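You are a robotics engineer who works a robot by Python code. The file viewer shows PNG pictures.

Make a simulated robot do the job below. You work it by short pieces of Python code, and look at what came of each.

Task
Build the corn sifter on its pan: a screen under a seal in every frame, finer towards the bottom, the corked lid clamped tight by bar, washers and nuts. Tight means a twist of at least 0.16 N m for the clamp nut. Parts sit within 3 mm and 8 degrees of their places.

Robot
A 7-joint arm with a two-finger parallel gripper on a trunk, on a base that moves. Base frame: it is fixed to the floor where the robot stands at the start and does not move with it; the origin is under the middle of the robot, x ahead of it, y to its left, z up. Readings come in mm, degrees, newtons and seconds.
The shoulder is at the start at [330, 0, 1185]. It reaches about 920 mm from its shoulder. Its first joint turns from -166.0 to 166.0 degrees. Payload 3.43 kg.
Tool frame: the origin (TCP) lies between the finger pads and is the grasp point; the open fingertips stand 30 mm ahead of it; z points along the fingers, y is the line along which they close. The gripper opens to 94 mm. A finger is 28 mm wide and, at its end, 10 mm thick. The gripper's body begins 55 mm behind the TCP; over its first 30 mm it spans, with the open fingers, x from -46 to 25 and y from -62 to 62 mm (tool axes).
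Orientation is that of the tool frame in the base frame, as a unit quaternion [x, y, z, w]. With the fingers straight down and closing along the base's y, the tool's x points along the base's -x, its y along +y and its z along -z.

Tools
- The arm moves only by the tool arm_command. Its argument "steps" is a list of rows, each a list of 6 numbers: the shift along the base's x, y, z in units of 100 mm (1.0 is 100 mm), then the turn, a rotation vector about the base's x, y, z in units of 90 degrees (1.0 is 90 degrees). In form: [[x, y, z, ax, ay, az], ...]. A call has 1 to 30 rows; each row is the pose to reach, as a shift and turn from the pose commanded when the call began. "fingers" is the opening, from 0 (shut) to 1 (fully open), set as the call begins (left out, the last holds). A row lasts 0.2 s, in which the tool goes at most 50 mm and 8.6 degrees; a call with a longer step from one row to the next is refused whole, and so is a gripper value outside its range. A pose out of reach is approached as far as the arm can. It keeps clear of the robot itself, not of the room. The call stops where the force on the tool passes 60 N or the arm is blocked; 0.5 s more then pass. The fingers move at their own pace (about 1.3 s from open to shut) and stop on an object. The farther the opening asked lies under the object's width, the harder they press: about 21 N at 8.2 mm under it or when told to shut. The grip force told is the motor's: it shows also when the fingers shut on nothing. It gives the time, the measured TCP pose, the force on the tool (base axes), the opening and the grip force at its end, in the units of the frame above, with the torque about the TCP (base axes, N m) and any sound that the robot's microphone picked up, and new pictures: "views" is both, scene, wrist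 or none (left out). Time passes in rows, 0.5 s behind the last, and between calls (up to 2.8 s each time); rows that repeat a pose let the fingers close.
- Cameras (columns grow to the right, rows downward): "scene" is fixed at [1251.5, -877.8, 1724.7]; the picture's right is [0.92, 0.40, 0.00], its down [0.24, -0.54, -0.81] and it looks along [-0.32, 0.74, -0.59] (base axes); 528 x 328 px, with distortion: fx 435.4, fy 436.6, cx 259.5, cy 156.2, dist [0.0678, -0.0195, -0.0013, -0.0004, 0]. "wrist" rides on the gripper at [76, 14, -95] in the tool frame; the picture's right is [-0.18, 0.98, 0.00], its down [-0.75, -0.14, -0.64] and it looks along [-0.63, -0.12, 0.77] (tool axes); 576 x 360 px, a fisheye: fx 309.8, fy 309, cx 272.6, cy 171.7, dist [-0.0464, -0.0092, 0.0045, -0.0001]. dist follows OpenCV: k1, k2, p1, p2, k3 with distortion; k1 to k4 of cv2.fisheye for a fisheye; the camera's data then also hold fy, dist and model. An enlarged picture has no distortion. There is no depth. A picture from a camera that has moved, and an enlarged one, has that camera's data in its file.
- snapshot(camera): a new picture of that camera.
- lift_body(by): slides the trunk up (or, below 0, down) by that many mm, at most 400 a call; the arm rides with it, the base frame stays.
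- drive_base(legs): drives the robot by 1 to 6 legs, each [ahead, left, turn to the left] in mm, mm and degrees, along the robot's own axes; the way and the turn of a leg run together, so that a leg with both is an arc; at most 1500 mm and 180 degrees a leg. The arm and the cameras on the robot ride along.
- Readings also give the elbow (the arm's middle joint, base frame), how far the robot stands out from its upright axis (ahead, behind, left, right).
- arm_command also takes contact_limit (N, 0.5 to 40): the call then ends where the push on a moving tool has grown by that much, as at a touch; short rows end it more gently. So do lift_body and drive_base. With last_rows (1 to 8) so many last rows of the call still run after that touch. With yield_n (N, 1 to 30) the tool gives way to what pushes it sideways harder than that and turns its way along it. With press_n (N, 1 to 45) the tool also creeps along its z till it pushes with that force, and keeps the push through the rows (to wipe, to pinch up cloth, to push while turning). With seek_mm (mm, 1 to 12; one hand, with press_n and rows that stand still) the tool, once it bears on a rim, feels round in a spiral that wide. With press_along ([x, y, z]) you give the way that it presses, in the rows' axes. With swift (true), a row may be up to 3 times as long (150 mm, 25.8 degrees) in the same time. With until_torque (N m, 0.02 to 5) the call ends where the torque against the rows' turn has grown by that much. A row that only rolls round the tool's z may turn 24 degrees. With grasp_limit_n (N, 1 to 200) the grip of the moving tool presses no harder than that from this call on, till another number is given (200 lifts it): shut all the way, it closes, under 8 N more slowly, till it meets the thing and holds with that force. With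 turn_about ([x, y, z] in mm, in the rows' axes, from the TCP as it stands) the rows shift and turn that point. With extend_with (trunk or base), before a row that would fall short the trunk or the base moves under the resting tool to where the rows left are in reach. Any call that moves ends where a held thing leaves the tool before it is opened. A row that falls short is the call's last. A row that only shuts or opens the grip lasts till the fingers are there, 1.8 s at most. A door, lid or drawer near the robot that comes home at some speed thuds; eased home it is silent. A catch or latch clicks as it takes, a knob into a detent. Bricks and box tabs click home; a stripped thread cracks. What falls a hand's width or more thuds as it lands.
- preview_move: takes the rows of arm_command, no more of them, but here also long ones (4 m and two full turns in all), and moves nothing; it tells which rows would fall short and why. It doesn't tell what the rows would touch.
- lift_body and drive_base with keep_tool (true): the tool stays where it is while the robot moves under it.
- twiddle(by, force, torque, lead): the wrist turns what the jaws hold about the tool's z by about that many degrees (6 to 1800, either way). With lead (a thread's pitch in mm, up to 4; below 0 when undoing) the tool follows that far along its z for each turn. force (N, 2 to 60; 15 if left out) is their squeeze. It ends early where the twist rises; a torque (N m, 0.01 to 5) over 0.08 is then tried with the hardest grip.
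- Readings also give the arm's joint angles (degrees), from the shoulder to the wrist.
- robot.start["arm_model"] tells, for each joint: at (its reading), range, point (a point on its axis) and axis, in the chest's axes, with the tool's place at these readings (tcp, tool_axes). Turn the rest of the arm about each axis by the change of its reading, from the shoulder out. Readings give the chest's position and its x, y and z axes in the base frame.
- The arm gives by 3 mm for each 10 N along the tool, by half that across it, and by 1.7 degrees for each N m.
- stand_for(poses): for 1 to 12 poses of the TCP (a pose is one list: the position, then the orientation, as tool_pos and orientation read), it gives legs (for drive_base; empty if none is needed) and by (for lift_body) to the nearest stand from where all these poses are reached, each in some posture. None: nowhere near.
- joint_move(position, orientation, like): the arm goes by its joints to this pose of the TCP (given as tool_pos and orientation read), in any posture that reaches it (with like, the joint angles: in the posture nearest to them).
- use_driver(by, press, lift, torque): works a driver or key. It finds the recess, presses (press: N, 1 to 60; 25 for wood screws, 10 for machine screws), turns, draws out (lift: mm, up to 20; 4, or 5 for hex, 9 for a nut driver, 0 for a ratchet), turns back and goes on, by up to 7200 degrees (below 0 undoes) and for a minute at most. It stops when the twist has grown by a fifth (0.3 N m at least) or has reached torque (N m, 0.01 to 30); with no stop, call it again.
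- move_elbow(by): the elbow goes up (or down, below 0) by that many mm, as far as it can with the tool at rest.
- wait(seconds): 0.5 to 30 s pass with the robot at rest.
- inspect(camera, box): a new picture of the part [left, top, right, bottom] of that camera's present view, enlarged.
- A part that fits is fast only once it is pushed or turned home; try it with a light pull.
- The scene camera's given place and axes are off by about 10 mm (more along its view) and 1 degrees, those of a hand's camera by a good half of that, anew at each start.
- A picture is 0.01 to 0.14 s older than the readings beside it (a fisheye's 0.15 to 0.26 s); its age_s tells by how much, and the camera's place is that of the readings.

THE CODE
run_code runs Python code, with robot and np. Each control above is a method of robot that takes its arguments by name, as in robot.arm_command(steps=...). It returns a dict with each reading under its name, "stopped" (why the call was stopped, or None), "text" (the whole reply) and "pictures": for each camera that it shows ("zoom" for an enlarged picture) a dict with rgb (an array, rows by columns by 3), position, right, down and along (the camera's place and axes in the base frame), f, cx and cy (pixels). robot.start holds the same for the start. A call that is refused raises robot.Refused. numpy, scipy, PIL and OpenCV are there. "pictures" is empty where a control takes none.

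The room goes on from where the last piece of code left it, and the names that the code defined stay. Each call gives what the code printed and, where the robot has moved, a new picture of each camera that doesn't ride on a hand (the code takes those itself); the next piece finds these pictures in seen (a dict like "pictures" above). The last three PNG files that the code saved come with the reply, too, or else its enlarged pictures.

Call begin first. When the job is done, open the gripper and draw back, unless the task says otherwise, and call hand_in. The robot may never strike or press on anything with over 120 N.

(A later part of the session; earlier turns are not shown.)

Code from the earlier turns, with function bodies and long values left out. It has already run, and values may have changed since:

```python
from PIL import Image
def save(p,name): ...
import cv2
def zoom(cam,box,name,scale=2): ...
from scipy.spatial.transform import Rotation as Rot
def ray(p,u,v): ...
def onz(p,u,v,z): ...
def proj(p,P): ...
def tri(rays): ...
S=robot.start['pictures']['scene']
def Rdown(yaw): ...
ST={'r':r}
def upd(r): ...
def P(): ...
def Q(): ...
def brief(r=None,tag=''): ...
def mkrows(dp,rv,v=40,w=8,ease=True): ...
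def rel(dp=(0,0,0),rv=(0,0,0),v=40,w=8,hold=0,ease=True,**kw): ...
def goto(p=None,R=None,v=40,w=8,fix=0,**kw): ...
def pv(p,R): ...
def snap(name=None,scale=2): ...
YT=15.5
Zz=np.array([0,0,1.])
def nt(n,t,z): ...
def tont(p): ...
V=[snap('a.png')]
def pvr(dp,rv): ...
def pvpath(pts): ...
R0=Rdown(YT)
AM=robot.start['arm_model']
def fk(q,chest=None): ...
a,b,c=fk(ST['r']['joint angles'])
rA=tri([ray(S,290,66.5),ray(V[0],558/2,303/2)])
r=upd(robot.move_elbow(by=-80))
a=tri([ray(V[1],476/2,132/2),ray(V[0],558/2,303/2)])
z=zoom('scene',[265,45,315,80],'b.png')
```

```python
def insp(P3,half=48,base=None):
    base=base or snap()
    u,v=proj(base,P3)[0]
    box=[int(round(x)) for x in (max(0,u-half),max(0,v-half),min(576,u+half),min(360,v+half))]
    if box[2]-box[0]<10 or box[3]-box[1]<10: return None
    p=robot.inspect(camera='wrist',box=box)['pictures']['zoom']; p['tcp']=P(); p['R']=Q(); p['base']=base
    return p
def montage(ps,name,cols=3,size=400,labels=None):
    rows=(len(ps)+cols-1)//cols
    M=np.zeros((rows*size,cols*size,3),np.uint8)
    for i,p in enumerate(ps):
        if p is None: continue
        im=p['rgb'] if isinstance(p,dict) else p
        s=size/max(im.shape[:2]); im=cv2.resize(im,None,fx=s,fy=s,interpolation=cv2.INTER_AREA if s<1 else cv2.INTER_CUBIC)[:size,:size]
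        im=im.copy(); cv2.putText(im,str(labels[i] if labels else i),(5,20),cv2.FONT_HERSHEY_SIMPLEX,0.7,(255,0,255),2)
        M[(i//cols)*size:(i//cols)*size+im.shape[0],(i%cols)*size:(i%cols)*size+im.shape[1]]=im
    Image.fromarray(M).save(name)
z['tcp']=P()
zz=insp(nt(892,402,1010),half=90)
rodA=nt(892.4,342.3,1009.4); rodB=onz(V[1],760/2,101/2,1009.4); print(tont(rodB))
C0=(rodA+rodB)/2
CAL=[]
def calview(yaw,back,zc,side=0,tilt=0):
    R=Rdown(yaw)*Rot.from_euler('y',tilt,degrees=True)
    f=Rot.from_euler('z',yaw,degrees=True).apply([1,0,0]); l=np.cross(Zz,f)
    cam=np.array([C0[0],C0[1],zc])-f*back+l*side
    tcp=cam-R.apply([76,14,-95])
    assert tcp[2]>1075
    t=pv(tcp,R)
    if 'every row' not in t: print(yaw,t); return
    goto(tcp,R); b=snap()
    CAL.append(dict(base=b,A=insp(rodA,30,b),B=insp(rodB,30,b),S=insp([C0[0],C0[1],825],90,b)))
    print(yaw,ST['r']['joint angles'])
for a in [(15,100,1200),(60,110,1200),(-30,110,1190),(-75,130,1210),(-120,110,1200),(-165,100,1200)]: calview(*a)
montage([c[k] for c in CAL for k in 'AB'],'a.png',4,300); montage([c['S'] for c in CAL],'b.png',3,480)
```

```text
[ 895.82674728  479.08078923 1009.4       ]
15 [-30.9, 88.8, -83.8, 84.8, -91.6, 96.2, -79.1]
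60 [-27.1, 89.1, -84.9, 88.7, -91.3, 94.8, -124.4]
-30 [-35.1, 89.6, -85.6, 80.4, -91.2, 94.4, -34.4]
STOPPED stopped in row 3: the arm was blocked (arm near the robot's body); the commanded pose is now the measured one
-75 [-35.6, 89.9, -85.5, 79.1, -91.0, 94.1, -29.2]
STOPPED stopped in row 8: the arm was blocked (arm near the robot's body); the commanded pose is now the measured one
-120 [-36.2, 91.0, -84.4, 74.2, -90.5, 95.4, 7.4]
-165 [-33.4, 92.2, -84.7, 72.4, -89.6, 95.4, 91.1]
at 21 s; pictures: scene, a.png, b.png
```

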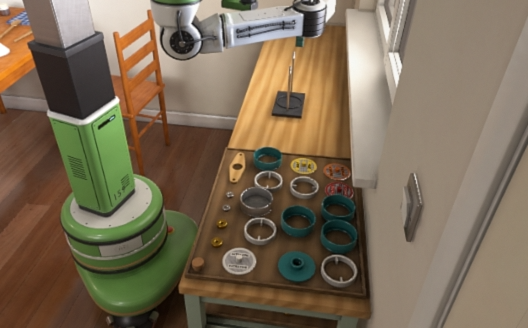

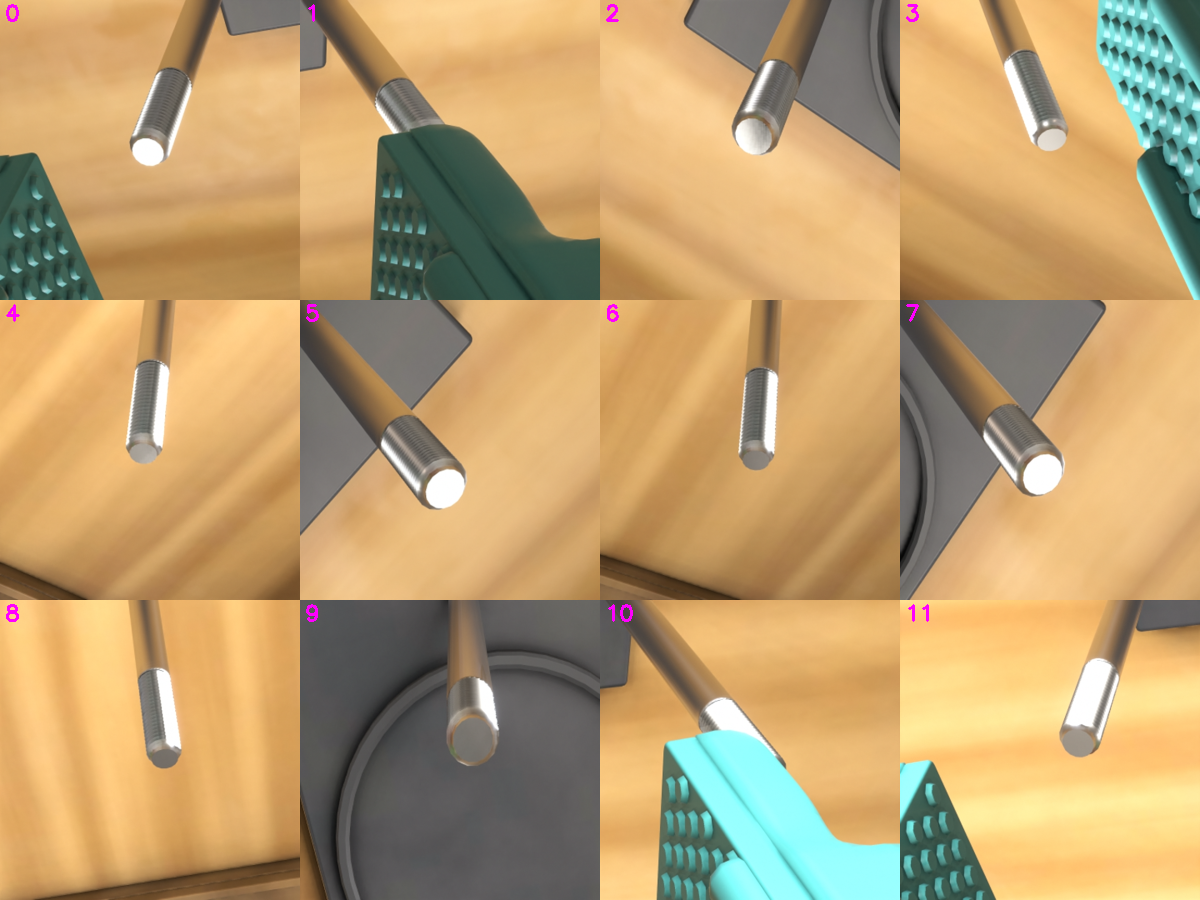

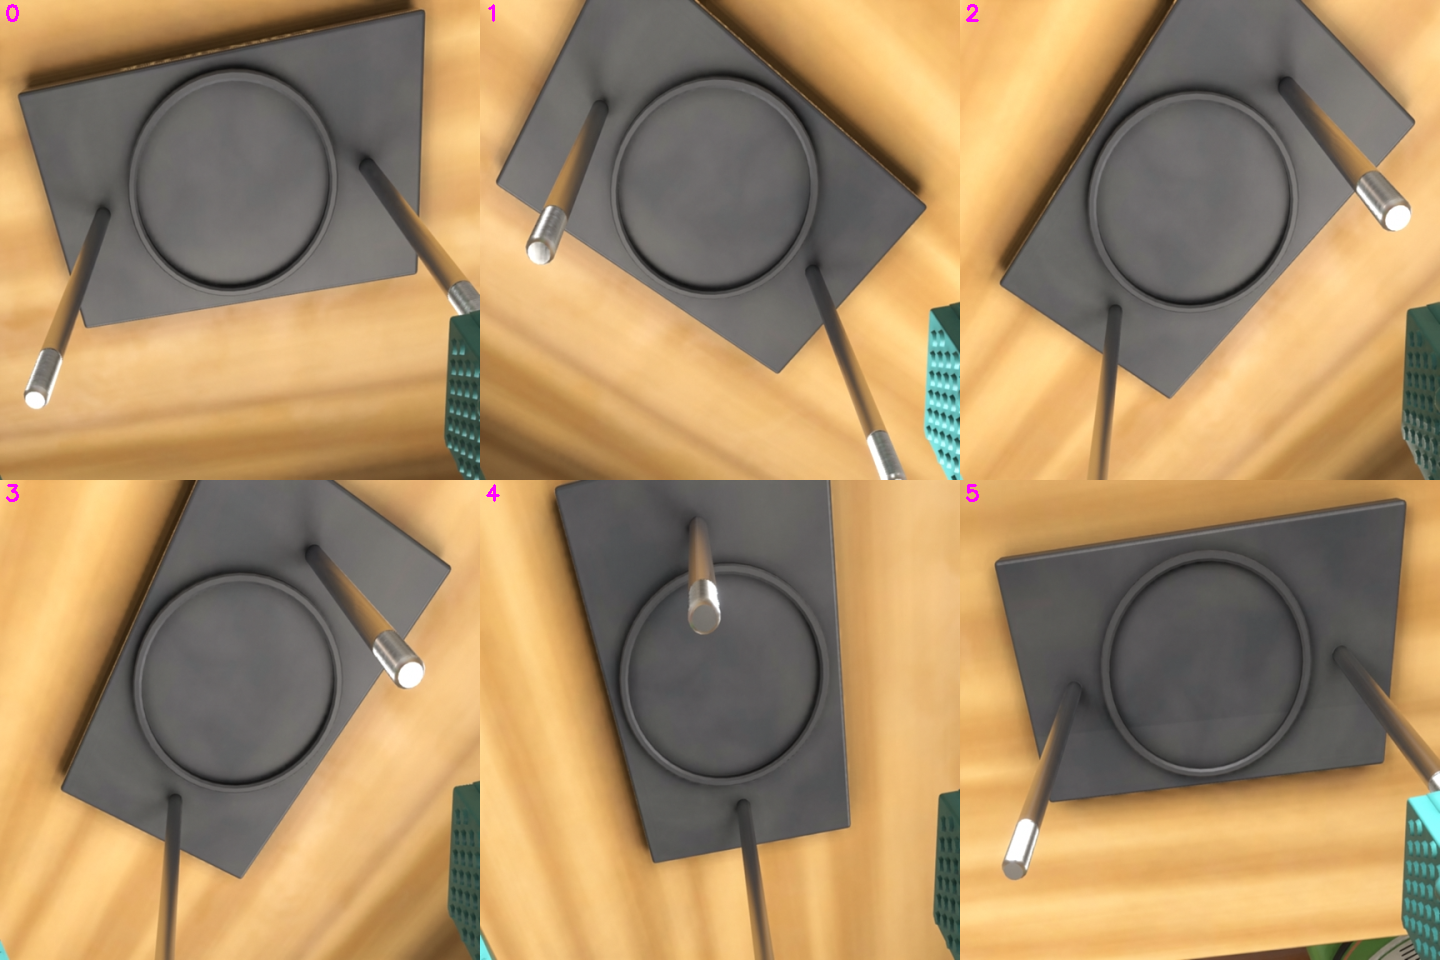

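```python
brief(); print(ST['r']['joint angles'],ST['r']['elbow'])
zoom('scene',[100,0,340,110],'a.png')
snap('b.png')
print([ (c['A']['rgb'].shape,c['A']['f'],c['S']['rgb'].shape) for c in CAL])
```

```text
t 20.8 p [771.9, 655.1, 1105.2] yaw,rx,ry [-165.1    0.2    0. ] F [0.5, 0.5, -0.3] T [0.01, 0.01, 0.0] w 94.0 g 0.0 | stop: None ["joints allow a turn about the tool's z of: [80.0, -260.0]", 'stops so far: 2']
[-33.4, 92.2, -84.7, 72.4, -89.6, 95.4, 91.1] [888.3, 344.4, 1276.0]
[((576, 576, 3), 2148.7, (576, 576, 3)), ((576, 576, 3), 2148.7, (576, 576, 3)), ((576, 576, 3), 2148.7, (576, 576, 3)), ((576, 576, 3), 2148.7, (576, 576, 3)), ((576, 576, 3), 2148.7, (576, 576, 3)), ((576, 576, 3), 2148.7, (576, 576, 3))]
at 21 s; pictures: a.png, b.png
```

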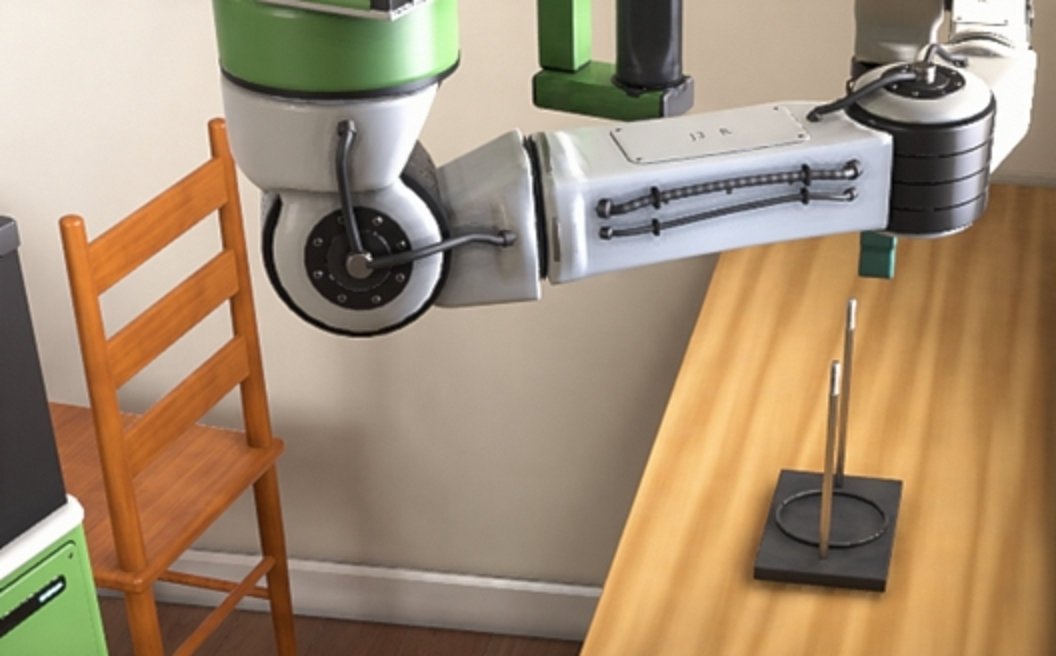

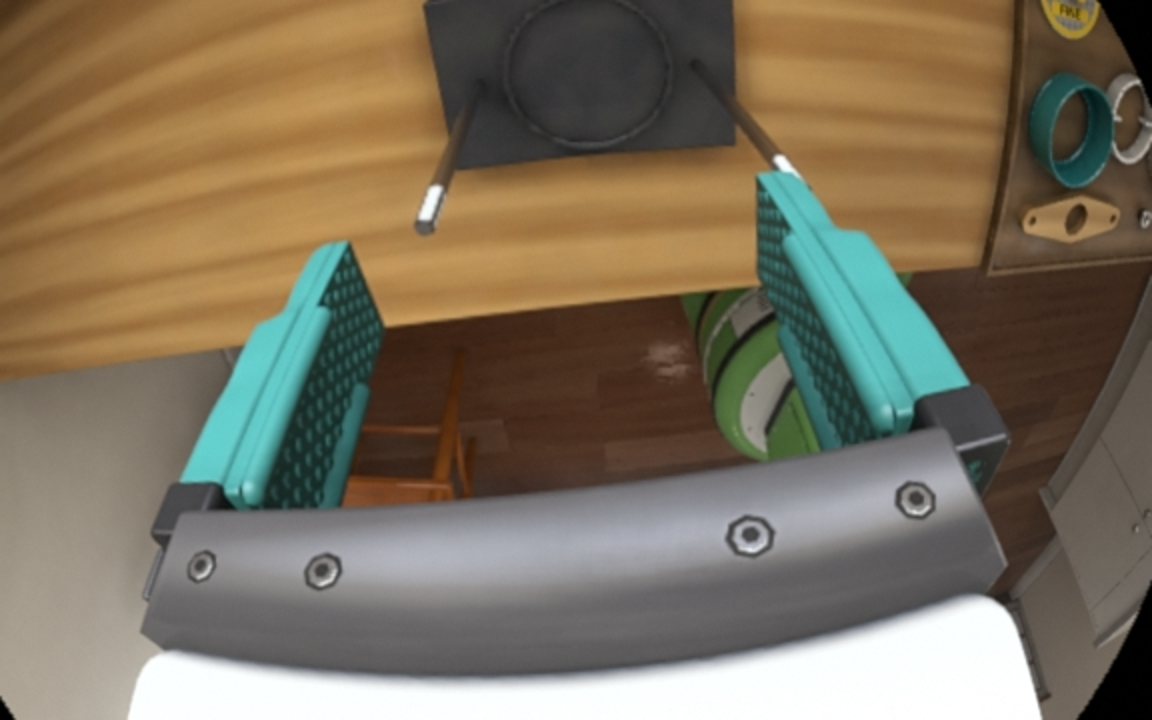

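```python
from scipy.optimize import least_squares
HE=np.zeros(6)
def camR(b): 
    M=np.array([b['right'],b['down'],b['along']],float).T
    return Rot.from_matrix(M)
def corr(p,he=None):
    he=HE if he is None else he
    b=p.get('base',p); Rc=camR(b)
    dR=Rot.from_rotvec(Rc.apply(np.radians(he[3:])))
    q=dict(p); q['position']=np.array(p['position'])+Rc.apply(he[:3])
    for k in('right','down','along'): q[k]=dR.apply(np.array(p[k],float))
    return q
obs=[]
tips={0:(149,152),2:(153,134),3:(151,139),4:(143,152),5:(144,188),6:(156,158),7:(143,173),8:(164,158),9:(173,138),11:(179,142)}
for i,(u,v) in tips.items(): obs.append((i%2,CAL[i//2]['AB'[i%2]],(u+.5)*1.92-.5,(v+.5)*1.92-.5,1))
cs={0:{1:(19,95),2:(425,10),3:(416,273),4:(86,327)},1:{4:(17,182),2:(447,207),3:(298,373)},2:{1:(41,284),4:(211,398),3:(455,122)},3:{1:(62,310),4:(241,398),3:(451,88)},4:{1:(174,382),4:(370,346),2:(76,10)},5:{3:(36,82),4:(446,21),1:(424,283),2:(92,321)}}
for i in cs:
    for k,(u,v) in cs[i].items(): obs.append((1+k,CAL[i]['S'],(u+.5)*1.2-.5,(v+.5)*1.2-.5,0.6))
def res(x):
    he=x[:6]; X=x[6:].reshape(-1,3); out=[]
    for k,p,u,v,w in obs:
        q=corr(p,he); d=np.linalg.norm(X[k]-q['position'])
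        out+=list((proj(q,X[k])[0]-[u,v])/p['f']*d*w)
    return np.r_[out,he[:3]/5*0.4,he[3:]/0.5*0.4]
X0=[tri([ray(p,u,v) for kk,p,u,v,w in obs if kk==k])[0] for k in range(6)]
print(np.round([tont(x) for x in X0],1)); print(np.abs(res(np.r_[np.zeros(6),np.ravel(X0)])).mean())
s=least_squares(res,np.r_[np.zeros(6),np.ravel(X0)])
print(s.x[:6].round(2)); print(np.round([tont(x) for x in s.x[6:].reshape(-1,3)],1)); print(s.fun.round(1))
print(np.sqrt(np.diag(np.linalg.inv(s.jac.T@s.jac)))[:9]*0.4)
for c in CAL:
    b=c['base']; print(b['R'].inv().apply(b['position']-b['tcp']).round(1),(b['R'].inv()*camR(b)).as_euler('zyx',degrees=True).round(2))
```

```text
[[ 893.3  339.4 1007.6]
 [ 897.2  476.6 1008.8]
 [ 833.3  318.7  822.8]
 [ 836.8  505.4  812. ]
 [ 957.7  501.8  814.1]
 [ 950.   313.4  820.2]]
1.7016241428219303
[-0.54  2.71  2.35 -1.02 -0.37  0.1 ]
[[ 891.6  341.8 1021.7]
 [ 896.1  472.1 1021.6]
 [ 835.7  326.7  859.4]
 [ 842.   495.8  849.3]
 [ 952.1  491.9  848.3]
 [ 942.7  320.5  856.6]]
[-0.8 -0.7 -0.2  0.3 -0.8  0.3  2.   1.   0.1 -1.4 -0.7 -0.4  0.4  1.2
 -0.9 -0.3 -0.2 -0.5  0.9  0.7  1.4 -0.4 -0.3  0.2 -0.8 -0.1  0.1 -0.6
  1.1  0.6 -0.2  0.8 -1.1 -0.1  0.8  1.6  1.4  0.3  0.8 -2.2 -0.6 -0.5
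 -1.3  0.4  0.2  1.9 -2.   0.1 -1.8  1.2 -0.5 -1.4 -0.4  0.8 -0.1 -1.5
  1.  -0.9  2.3  0.4 -0.   0.2  0.2 -0.8 -0.3  0.1]
[0.94166074 3.40819592 4.06004416 0.22421545 0.30966966 0.34860898
 0.62004491 1.11830993 5.47857369]
[ 77.4  14.5 -93.4] [103.78 -39.28   8.76]
[ 77.   12.7 -95.2] [103.69 -39.12   8.65]
[ 75.5  14.6 -94.5] [103.71 -39.29   8.7 ]
[ 76.8  13.7 -97.7] [103.83 -39.06   8.76]
[ 75.9  15.2 -94.1] [103.86 -39.03   9.03]
[ 74.9  14.7 -94.5] [103.77 -39.07   8.96]
at 21 s; pictures: none, as the robot has not moved
```

```python
for i in range(3):
    r=upd(robot.wait(seconds=1)); b=snap(); print(r['tool_pos'],r['orientation'],r['joint angles'],r['chest position'],b['position'],b['along'],b['R'].inv().apply(b['position']-b['tcp']).round(1))
for i in range(5):
    r=rel((0,0,10 if i%2==0 else -10),hold=2); b=snap(); print(r['tool_pos'],r['orientation'],r['chest position'],b['position'],b['along'],b['R'].inv().apply(b['position']-b['tcp']).round(1), (fk(r['joint angles'])[0]-P()).round(1))
    r=upd(robot.wait(seconds=1)); b=snap(); print('  ',r['tool_pos'],r['orientation'],r['chest position'],b['position'],b['along'],b['R'].inv().apply(b['position']-b['tcp']).round(1))
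```

```text
[771.8, 655.0, 1105.1] [0.991, 0.133, 0.0, -0.003] [-33.5, 92.1, -84.7, 72.4, -89.7, 95.4, 90.9] [599.6, 110.9, 1259.4] [ 847.8  659.9 1199.5] [-0.6388 -0.0458 -0.768 ] [ 74.7  14.8 -94.4]
[771.8, 655.0, 1105.1] [0.991, 0.133, 0.0, -0.003] [-33.5, 92.1, -84.7, 72.4, -89.7, 95.4, 90.9] [599.6, 110.9, 1259.4] [ 847.8  659.9 1199.5] [-0.6388 -0.0458 -0.768 ] [ 74.7  14.8 -94.4]
[771.8, 655.0, 1105.1] [0.991, 0.133, 0.0, -0.003] [-33.5, 92.1, -84.7, 72.4, -89.7, 95.4, 90.9] [599.6, 110.9, 1259.4] [ 847.8  659.9 1199.5] [-0.6388 -0.0458 -0.768 ] [ 74.7  14.8 -94.4]
[772.2, 654.1, 1114.0] [0.991, 0.133, 0.0, -0.003] [599.6, 110.9, 1259.4] [ 849.5  659.9 1209.2] [-0.6392 -0.047  -0.7676] [ 76.2  14.2 -95.2] [-1.2  0.5  1.4]
   [772.2, 654.2, 1113.8] [0.991, 0.133, 0.0, -0.003] [599.6, 110.9, 1259.4] [ 849.5  659.9 1209.1] [-0.6391 -0.0469 -0.7677] [ 76.1  14.3 -95.3]
[770.5, 654.1, 1106.0] [0.991, 0.133, 0.0, -0.003] [599.6, 110.9, 1259.4] [ 848.1  658.3 1200.3] [-0.6399 -0.0456 -0.7671] [ 76.   15.8 -94.3] [-0.1  0.3 -0.4]
   [770.6, 654.0, 1106.0] [0.991, 0.133, 0.0, -0.003] [599.6, 110.9, 1259.4] [ 848.2  658.2 1200.3] [-0.6401 -0.0457 -0.7669] [ 76.   15.8 -94.3]
[771.6, 654.6, 1114.8] [0.991, 0.133, 0.0, -0.003] [599.6, 110.8, 1259.4] [ 848.9  657.8 1210.2] [-0.6387 -0.0481 -0.768 ] [ 75.5  16.7 -95.4] [ 0.4 -1.3  0.8]
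   [771.6, 654.6, 1114.7] [0.991, 0.133, 0.0, -0.003] [599.6, 110.9, 1259.4] [ 848.9  657.8 1210.1] [-0.6388 -0.0481 -0.7679] [ 75.5  16.7 -95.4]
[771.2, 654.1, 1103.6] [0.991, 0.133, 0.0, -0.003] [599.6, 110.8, 1259.4] [ 848.8  659.2 1199.1] [-0.6395 -0.0472 -0.7673] [ 76.3  15.  -95.5] [-0.7  0.3  1.4]
   [771.2, 654.0, 1103.6] [0.991, 0.133, 0.0, -0.003] [599.6, 110.9, 1259.4] [ 848.9  659.1 1199.1] [-0.6397 -0.0473 -0.7672] [ 76.4  15.  -95.5]
[771.9, 654.1, 1114.7] [0.991, 0.133, 0.0, -0.003] [599.6, 110.9, 1259.4] [ 849.4  659.4 1209.8] [-0.6389 -0.0466 -0.7678] [ 76.2  14.8 -95.1] [-1.6  0.1  0.4]
   [771.9, 654.2, 1114.5] [0.991, 0.133, 0.0, -0.003] [599.6, 110.9, 1259.4] [ 849.3  659.4 1209.7] [-0.6391 -0.0465 -0.7677] [ 76.1  14.8 -95.2]
at 33 s; pictures: scene
```

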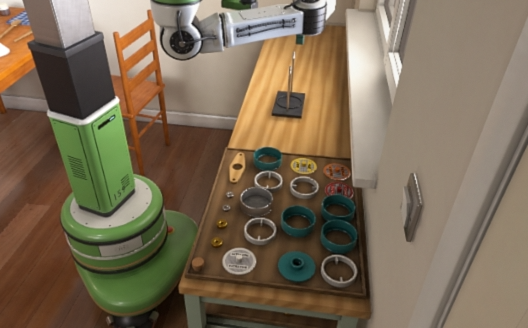

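```python
print(pvpath([(nt(900,250,1150),Rdown(-75)),(nt(900,150,1150),Rdown(-30))]))
goto(nt(900,250,1150),Rdown(-75)); goto(nt(900,150,1150),Rdown(-30)); brief()
r=upd(robot.drive_base(legs=[[0,-95,0],[0,0,20]])); print(r['text'])
print(tont(np.array(r['chest position'])))
```

```text
every row is in reach
 t 37.5 p [826.7, 387.1, 1149.5] yaw,rx,ry [-30.4   0.2  -0.2] F [-0.4, -1.1, 0.3] T [-0.01, 0.01, -0.04] w 94.0 g 0.0 | stop: None ["joints allow a turn about the tool's z of: [200.0, -130.0]", 'stops so far: 2']
time: 40.0
tool_pos: [700.5, 463.5, 1149.6]
orientation: [0.093, 0.996, 0.002, 0.002]
force: [0.3, -0.2, -0.6]
ft_torque: [-0.02, 0.01, 0.01]
grip_width: 94.0
grip_force: 0.0
joint angles: [8.8, 96.6, -79.1, 118.3, -79.2, 96.3, -38.6]
elbow: [934.2, 236.1, 1308.5]
trunk travel left (down, up): [-456.0, 154.0]
robot x, y, heading: [269.7, 14.0, 20.0]
stands out: [770.0, 450.0, 353.0, 335.0]
chest position: [580.3, 126.3, 1261.4]
chest axes: [[0.9399, 0.3415, -0.0002], [-0.3415, 0.9399, 0.0], [0.0002, 0.0001, 1.0]]
stops so far: 2
[ 592.9469589  -33.3719034 1261.4      ]
at 40 s; pictures: scene
```

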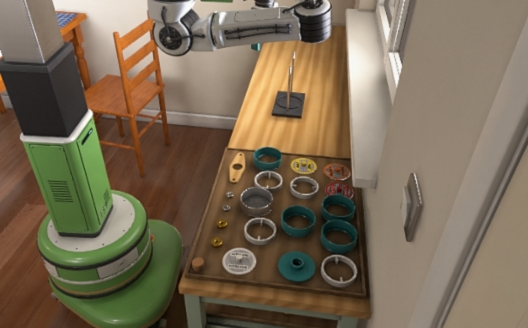

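```python
CM={'p':P().copy(),'R':Q(),'vp':0.4,'vr':0.02,'log':[]}
def C(): return CM['p'].copy()
def CR(): return CM['R']
def resetC():
    CM.update(p=P().copy(),R=Q(),vp=0.4,vr=0.02)
def fuse(m,Rm=None):
    k=CM['vp']/(CM['vp']+0.4); CM['p']=CM['p']+k*(m-CM['p']); CM['vp']*=(1-k)
    if Rm is not None:
        k=CM['vr']/(CM['vr']+0.02); CM['R']=Rot.from_rotvec(k*(Rm*CM['R'].inv()).as_rotvec())*CM['R']; CM['vr']*=(1-k)
def rel(dp=(0,0,0),rv=(0,0,0),v=40,w=8,hold=0,ease=True,free=True,**kw):
    dp=np.array(dp,float); rv=np.array(rv,float)
    rows=mkrows(dp,rv,v,w,ease); rows+= [rows[-1]]*hold
    if len(rows)>30:
        k=int(np.ceil(len(rows)/24))
        for i in range(k):
            r=rel(dp/k,rv/k,v,w,hold if i==k-1 else 0,ease,free,**kw)
            if r['stopped']: break
        return r
    r=upd(robot.arm_command(steps=[[float(x) for x in a] for a in rows],**kw))
    if r['stopped'] or 'out of reach' in r['text'] or any(k in kw for k in('press_n','yield_n','turn_about')):
        if 'out of reach' in r['text']: print('!!',[l for l in r['text'].split('\n') if 'out of reach' in l]); r['stopped']=r['stopped'] or 'reach'
        resetC()
    else:
        CM['p']=CM['p']+dp; CM['R']=Rot.from_rotvec(rv,degrees=True)*CM['R']
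        d=np.linalg.norm(dp); a=np.linalg.norm(rv)
        e=P()-CM['p']; er=(Q()*CM['R'].inv()).as_rotvec(degrees=True); CM['log'].append(np.r_[d,a,e,er])
        if free and (d>0.5 or a>0.3):
            CM['vp']+=0.01+(0.001*d)**2+(0.003*a)**2; CM['vr']+=0.0005+(0.0002*d)**2+(0.001*a)**2
            if np.linalg.norm(e)>3.5: print('!! pose off by',e.round(1))
            else: fuse(P(),Q())
    return r
class Halt(Exception): pass
def goto(p=None,R=None,v=40,w=8,hold=1,soft=False,**kw):
    dp=np.zeros(3) if p is None else np.array(p,float)-C()
    rv=np.zeros(3) if R is None else (R*CR().inv()).as_rotvec(degrees=True)
    r=rel(dp,rv,v,w,hold=hold,**kw)
    if r['stopped'] and not soft: brief(); raise Halt(r['stopped'])
    return r
def snap(name=None,scale=2):
    p=robot.snapshot(camera='wrist')['pictures']['wrist']; p['tcp']=P(); p['R']=Q(); p['C']=C(); p['CR']=CR()
    if name: Image.fromarray(p['rgb']).resize((576*scale,360*scale),Image.BICUBIC).save(name)
    return p
rodA=nt(892,341,1018); rodB=nt(896,473,1018); C0=(rodA+rodB)/2
CAL1=CAL; CAL=[]
def calview(yaw,back,zc,side=0,tilt=0):
    R=Rdown(yaw)*Rot.from_euler('y',tilt,degrees=True)
    f=Rot.from_euler('z',yaw,degrees=True).apply([1,0,0]); l=np.cross(Zz,f)
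    cam=np.array([C0[0],C0[1],zc])-f*back+l*side
    tcp=cam-R.apply([76,14,-95])
    if tcp[2]<1070: print('low',tcp); return
    t=pv(tcp,R)
    if 'every row' not in t: print(yaw,t); return
    goto(tcp,R,hold=2); b=snap()
    CAL.append(dict(base=b,A=insp(rodA,30,b),B=insp(rodB,30,b),S=insp([C0[0],C0[1],835],100,b)))
    print(yaw,ST['r']['joint angles'],CM['log'][-1].round(2))
for a in [(15,70,1190,0,0),(15,120,1300,0,0),(15,20,1260,0,25),(15,190,1200,10,0),(-30,60,1200,0,15),(-75,130,1210,0,0),(-75,20,1260,0,25),(-120,90,1200,0,0),(-165,70,1190,0,0),(-165,130,1290,0,0),(-210,90,1210,0,0),(-255,130,1210,0,0)]: calview(*a)
montage([c[k] for c in CAL for k in 'AB'],'a.png',6,288); montage([c['S'] for c in CAL[:6]],'b.png',3,576);montage([c['S'] for c in CAL[6:]],'c.png',3,576,labels=range(6,12))
```

```text
15 [-5.5, 92.0, -86.5, 84.6, -88.4, 93.5, -85.0] [ 1.7608e+02  2.5670e+01 -1.5400e+00 -1.4400e+00 -1.7000e+00  1.0000e-01
  1.3000e-01  6.0000e-02]
15 [-8.0, 103.3, -81.6, 86.0, -77.2, 98.9, -79.1] [ 1.2125e+02  9.0000e-02 -3.4000e-01  9.0000e-01 -4.0000e-01  1.0000e-01
  1.3000e-01 -5.0000e-02]
15 [-6.2, 89.5, -82.1, 69.1, -68.2, 100.8, -96.3] [8.223e+01 2.496e+01 2.000e-02 1.050e+00 1.200e-01 1.700e-01 7.000e-02
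 1.400e-01]
15 [-13.2, 96.2, -88.5, 95.0, -83.6, 91.1, -66.5] [ 1.2858e+02  2.5010e+01  5.6000e-01  1.5600e+00  3.0000e-01 -1.1000e-01
 -1.0000e-02 -1.8000e-01]
-30 [-1.4, 89.5, -86.8, 87.3, -80.7, 82.1, -41.6] [ 9.736e+01  4.726e+01  1.260e+00 -1.170e+00 -7.000e-02 -1.400e-01
 -8.000e-02 -1.700e-01]
-75 [-16.8, 98.9, -93.1, 71.4, -80.5, 89.9, 2.9] [ 6.239e+01  4.725e+01 -1.020e+00 -1.150e+00 -1.000e+00 -9.000e-02
  7.000e-02 -5.000e-02]
-75 [6.1, 96.0, -83.7, 101.0, -87.8, 70.3, 11.2] [68.11 25.02  0.14  0.55  0.52  0.16 -0.18 -0.22]
-120 [-11.1, 99.9, -94.8, 77.8, -79.5, 87.5, 48.1] [ 4.861e+01  5.113e+01 -1.500e+00  7.700e-01  6.000e-01 -4.000e-02
 -1.600e-01  0.000e+00]
-165 [-10.1, 99.9, -96.4, 80.3, -79.2, 85.3, 94.4] [13.13 45.   -0.5   0.42 -0.6   0.24 -0.08 -0.07]
-165 [-9.8, 106.7, -92.3, 67.3, -73.7, 94.1, 82.2] [ 1.1679e+02  8.0000e-02  4.0000e-02 -6.1000e-01 -1.5000e+00  2.3000e-01
  3.0000e-02  1.7000e-01]
-210 [-7.6, 103.8, -98.5, 79.1, -74.9, 84.5, 134.8] [ 8.778e+01  4.505e+01 -6.400e-01 -3.300e-01 -3.000e-01  1.100e-01
 -3.000e-02 -2.000e-02]
-255 would fall short: row 1 (row 1: the arm would meet the robot's body; short by 3.0 mm and 3.0 degrees; another posture of the arm reaches the last pose; with extend_with the robot looks for a place from which the rows are in reach)
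at 60 s; pictures: scene, a.png, b.png, c.png
```

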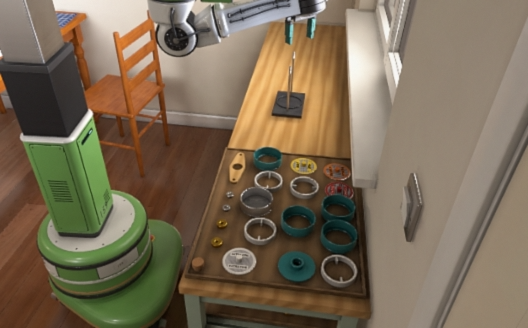

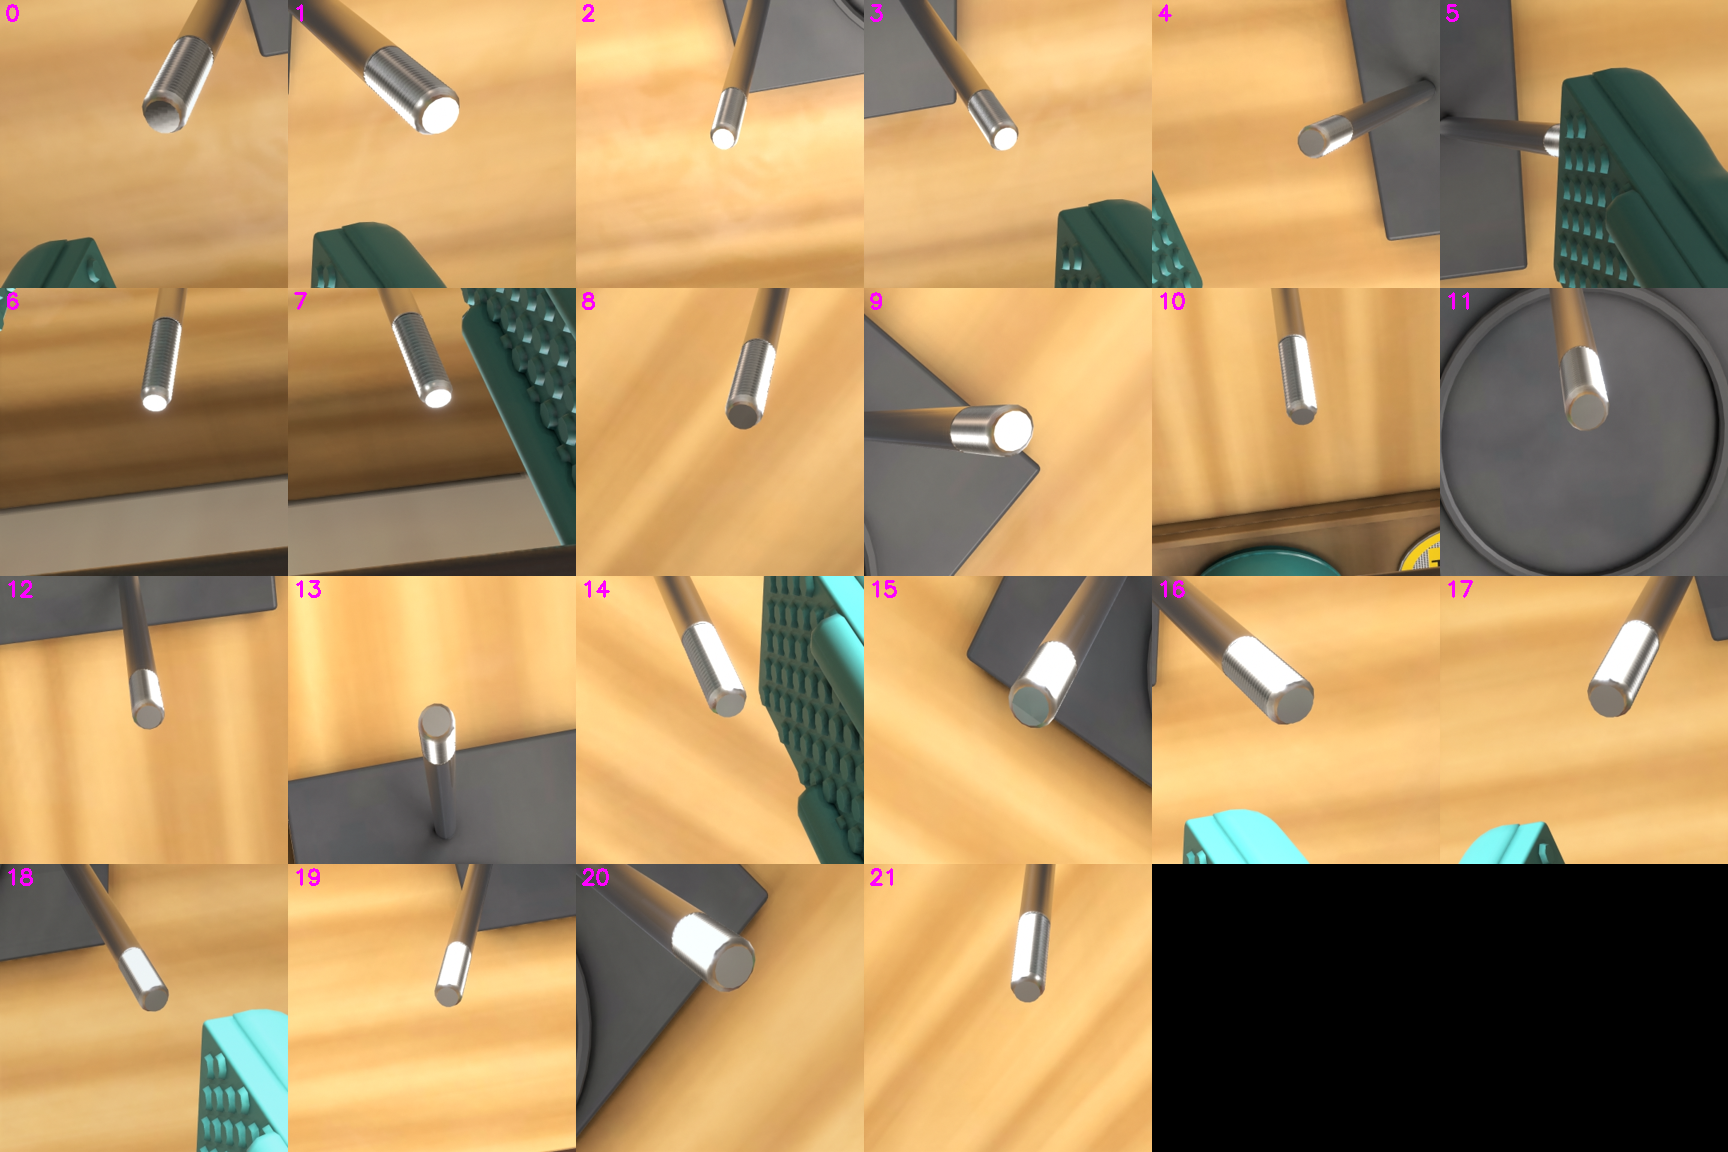

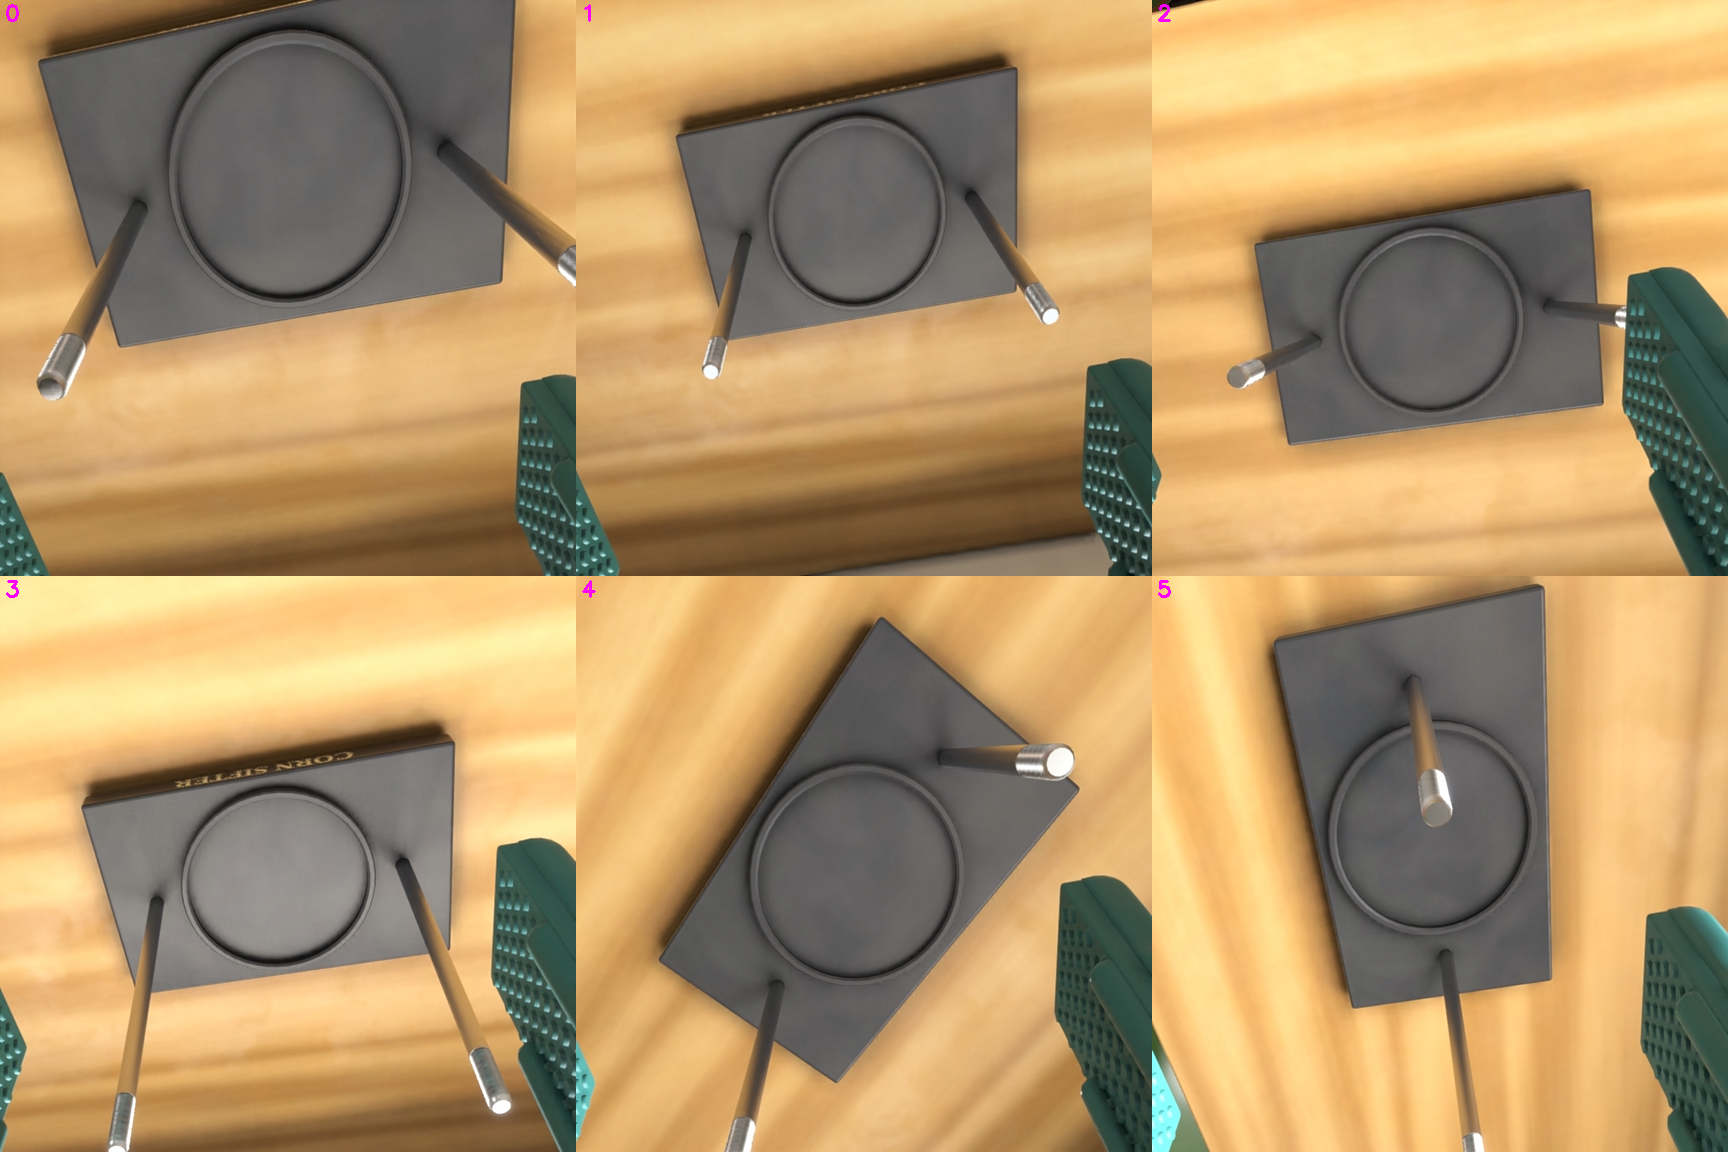

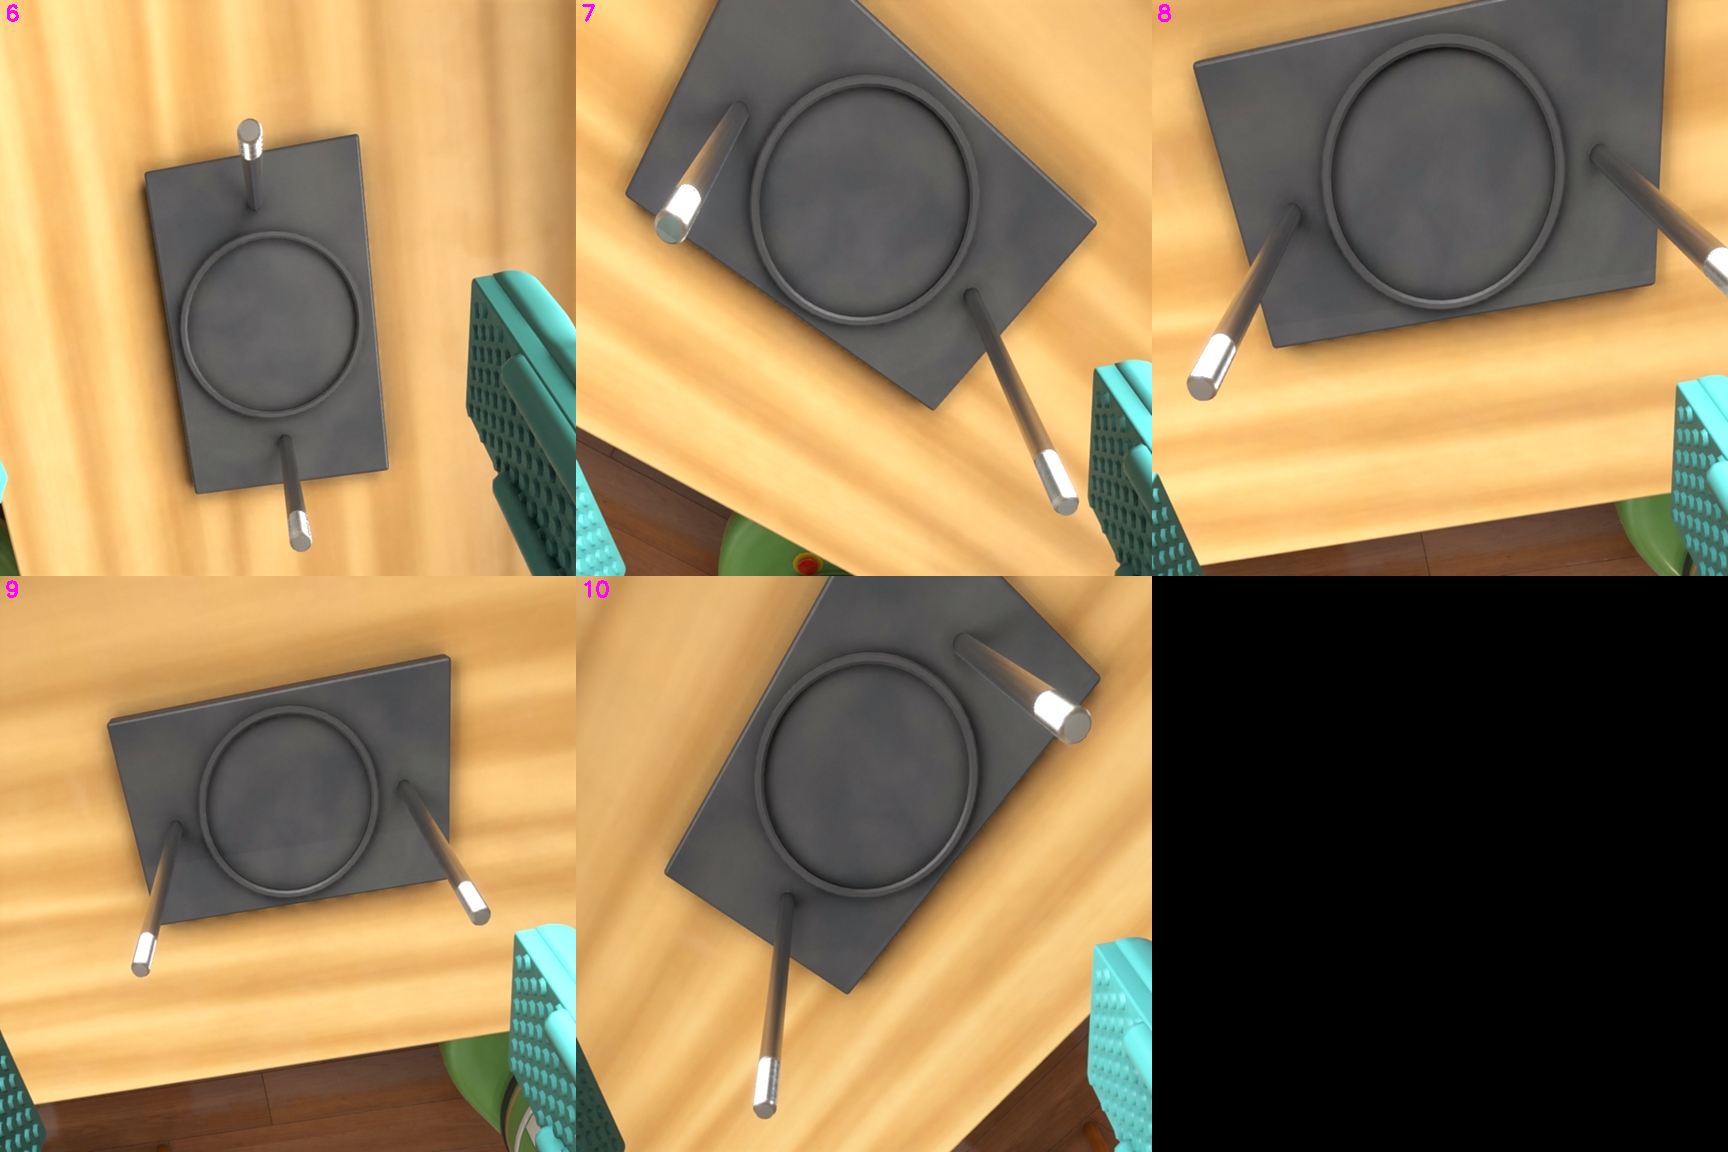

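```python
np.set_printoptions(suppress=True,linewidth=170)
tips={0:(161,116),1:(152,115),2:(146,138),3:(141,138),4:(159,141),6:(154,114),7:(150,109),8:(166,127),9:(149,142),10:(150,127),11:(145,123),12:(148,139),13:(148,145),14:(152,127),15:(167,131),16:(141,128),17:(168,123),18:(155,133),19:(160,131),20:(157,101),21:(163,126)}
cs={0:{1:(39,62),3:(501,282),4:(119,347)},1:{1:(101,136),2:(441,68),3:(440,292)},2:{1:(103,244),2:(438,190),3:(451,403),4:(137,445)},3:{1:(82,229),2:(454,166)},4:{1:(83,383),2:(305,42),3:(503,213),4:(260,507)},5:{2:(123,65),3:(391,10),4:(399,403),1:(200,432)},6:{2:(146,173),3:(358,135),4:(388,469),1:(195,493)},7:{2:(50,195),1:(357,410),4:(520,224)},8:{3:(42,66),2:(123,348),1:(503,283)},9:{3:(108,149),4:(450,84)},10:{3:(89,296),2:(272,417),1:(524,103)}}
obs=[]
for i,(u,v) in tips.items(): obs.append((i//2,i%2,CAL[i//2]['AB'[i%2]],u*2+.5,v*2+.5,1/0.2))
for i in cs:
    for k,(u,v) in cs[i].items(): obs.append((i,1+k,CAL[i]['S'],u,v,1/0.6))
allb=[c['base'] for c in CAL+CAL1]
OFF=np.mean([b['R'].inv().apply(b['position']-b['tcp']) for b in allb],0); RTC=Rot.concatenate([b['R'].inv()*camR(b) for b in allb]).mean()
print(OFF,RTC.as_matrix().T.round(3))
def res(x,sp=0.6,sr=0.06):
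    he=x[:6]; X=x[6:24].reshape(-1,3); D=x[24:].reshape(-1,6); out=[]
    for i,k,p,u,v,w in obs:
        q=corr(p,he+D[i]); d=np.linalg.norm(X[k]-q['position'])
        out+=list((proj(q,X[k])[0]-[u,v])/p['f']*d*w)
    return np.r_[out,he[:3]/4,he[3:]/0.5,(D[:,:3]/sp).ravel(),(D[:,3:]/sr).ravel()]
X0=[tri([ray(p,u,v) for i,kk,p,u,v,w in obs if kk==k])[0] for k in range(6)]
print(np.round([tont(x) for x in X0],1))
s=least_squares(res,np.r_[np.zeros(6),np.ravel(X0),np.zeros(66)])
print(s.x[:6].round(2)); print(np.round([tont(x) for x in s.x[6:24].reshape(-1,3)],1)); print(s.fun[:2*len(obs)].round(1)); print(s.x[24:].reshape(-1,6).round(2))
print(np.sqrt(np.diag(np.linalg.inv(s.jac.T@s.jac)))[:15].round(2), 2*s.cost, len(s.fun)-len(s.x))
print(np.array([c['S']['f'] for c in CAL]))
for c,d in zip(CAL,s.x[24:].reshape(-1,6)):
    b=c['base']; Rc=camR(b); print((Rc.apply(d[:3])).round(1),(b['C']+b['CR'].apply(OFF)-b['position']).round(1))
```

```text
[ 76.28506078  14.09255361 -95.03637577] [[-0.184  0.983  0.   ]
 [-0.754 -0.141 -0.642]
 [-0.631 -0.118  0.767]]
[[ 893.   338.2 1008.7]
 [ 896.2  475.3 1008.6]
 [ 832.9  314.6  815.7]
 [ 838.2  503.4  815.2]
 [ 956.1  499.8  817.9]
 [ 952.3  312.2  820.3]]
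[-1.49  1.05  1.87  0.12 -0.35 -0.16]
[[ 891.7  338.3 1009. ]
 [ 895.3  474.8 1009. ]
 [ 831.5  313.7  815. ]
 [ 836.8  502.7  814.8]
 [ 955.3  499.5  815.3]
 [ 950.1  310.9  817.1]]
[ 0.3  0.4 -0.8  0.2  1.   0.1 -0.1 -0.7  0.6 -0.1 -0.5 -0.6  0.1  0.3 -0.4  0.3 -0.8 -0.3 -0.2 -0.4  1.1 -0.  -0.  -0.1  0.1 -0.2  0.3 -0.1 -0.3 -0.4  0.8 -0.  -0.3
  0.8  0.1  0.9  0.2 -0.  -0.2 -0.4 -0.4  0.3  0.  -0.9  0.3  0.1  0.5  0.3 -0.1  0.3 -0.3  0.7  0.2 -0.6 -0.5  0.1 -1.2 -0.1 -0.4  0.7 -0.2 -0.4  0.5  0.7  0.7 -0.2
 -0.3  0.3  0.6 -0.9  0.6 -0.1  0.4  0.1 -1.   0.1 -0.6  0.4 -0.6  0.6  0.4 -1.1  0.1  0.3 -0.3  0.2 -0.1  0.4  1.2  0.2  0.3  0.4 -0.3  0.3 -0.4  0.7  0.4 -0.7 -0.2
 -1.  -1.   0.7 -0.1 -0.4 -0.8 -1.2  0.3  0.9 -0.2  0.5  0.9 -0.5]
[[-0.55  0.84  1.   -0.02 -0.01  0.01]
 [ 1.43 -0.99  0.18  0.03  0.08 -0.01]
 [-0.4   0.1   0.49 -0.02 -0.07 -0.01]
 [-0.03 -0.16 -0.09  0.    0.02  0.03]
 [-1.4  -0.56 -0.52  0.04 -0.02 -0.01]
 [ 0.32 -0.74  0.29  0.03 -0.04 -0.01]
 [ 0.78  0.16  0.09 -0.03  0.06  0.01]
 [-0.26 -0.07 -0.14 -0.04 -0.02  0.  ]
 [ 0.54  0.9  -0.6  -0.   -0.01  0.01]
 [-0.14  0.53 -0.04  0.02 -0.02 -0.01]
 [-0.3   0.03 -0.62 -0.01  0.02 -0.01]]
[0.37 0.76 1.33 0.06 0.1  0.14 0.32 0.37 1.21 0.31 0.36 1.2  0.46 0.6  1.88] 72.67345938187698 94
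[741.8 740.9 738.8 745.2 737.2 738.4 735.9 741.8 742.2 741.4 741.8]
[ 1.3 -0.4 -0.2] [0.6 1.5 1.6]
[-0.8  1.4 -0.8] [-1.4  1.9 -0.1]
[ 0.3 -0.4 -0.4] [-0.4  0.5 -0.2]
[-0.2 -0.  -0. ] [-0.6 -0.3  1.7]
[-1.5 -0.6  0.3] [-1.7 -0.2  0.3]
[ 0.3  0.4 -0.7] [ 0.6  0.3 -0.4]
[ 0.8 -0.1 -0.1] [ 0.5  1.3 -2.1]
[-0.1  0.3  0.1] [ 0.4  0.7 -0.8]
[-0.3 -0.6  1. ] [-0.8  0.9  1.1]
[-0.4  0.1  0.4] [ 0.  3. -0.]
[ 0.5 -0.   0.5] [-1.   0.6  0.6]
at 60 s; pictures: none, as the robot has not moved
```

```python
HE=s.x[:6].copy(); XS=s.x[6:24].reshape(-1,3).copy(); rodA,rodB=XS[0].copy(),XS[1].copy(); C0=(rodA+rodB)/2
CALD=s.x[24:].reshape(-1,6).copy()
def cc(p):
    # calibrated picture; position is the mean of the reported place and the tracked pose
    q=corr(p); b=p.get('base',p)
    if 'C' in b:
        d=b['C']+b['CR'].apply(OFF)-b['position']
        if np.linalg.norm(d)<4: q['position']=q['position']+0.5*d
    return q
def Rt(yaw,tilt=0): return Rdown(YT+yaw)*Rot.from_euler('y',tilt,degrees=True)   # yaw relative to the table
def camgo(camnt,yaw,tilt,**kw):
    R=Rt(yaw,tilt); return goto(nt(*camnt)-R.apply(OFF),R,hold=2,**kw)
def big(name,box=(130,0,430,250)):
    b=snap(); p=robot.inspect(camera='wrist',box=list(box))['pictures']['zoom']; p['base']=b
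    if name: Image.fromarray(p['rgb']).resize((1152,1152),Image.BICUBIC).save(name)
    return p
goto(nt(900,300,1150),Rt(-150)); goto(nt(900,100,1130),Rt(-90,20))
camgo((900,-50,1200),-90,25); brief(); print(ST['r']['joint angles'])
T0=snap('a.png'); T1=big('b.png')
```

```text
!! pose off by [ 2.6 -1.1  2.2]
 t 67.4 p [877.4, 159.5, 1083.8] yaw,rx,ry [-73.1  24.2   7.2] F [0.9, -1.0, 0.7] T [-0.02, 0.0, -0.03] w 94.0 g 0.0 | stop: None ['mean force: [0.1, 0.01, -0.27]', "joints allow a turn about the tool's z of: [240.0, -120.0]", 'stops so far: 2']
[89.1, 72.8, -82.5, 126.8, -80.7, 89.7, -47.7]
at 67 s; pictures: scene, a.png, b.png
```

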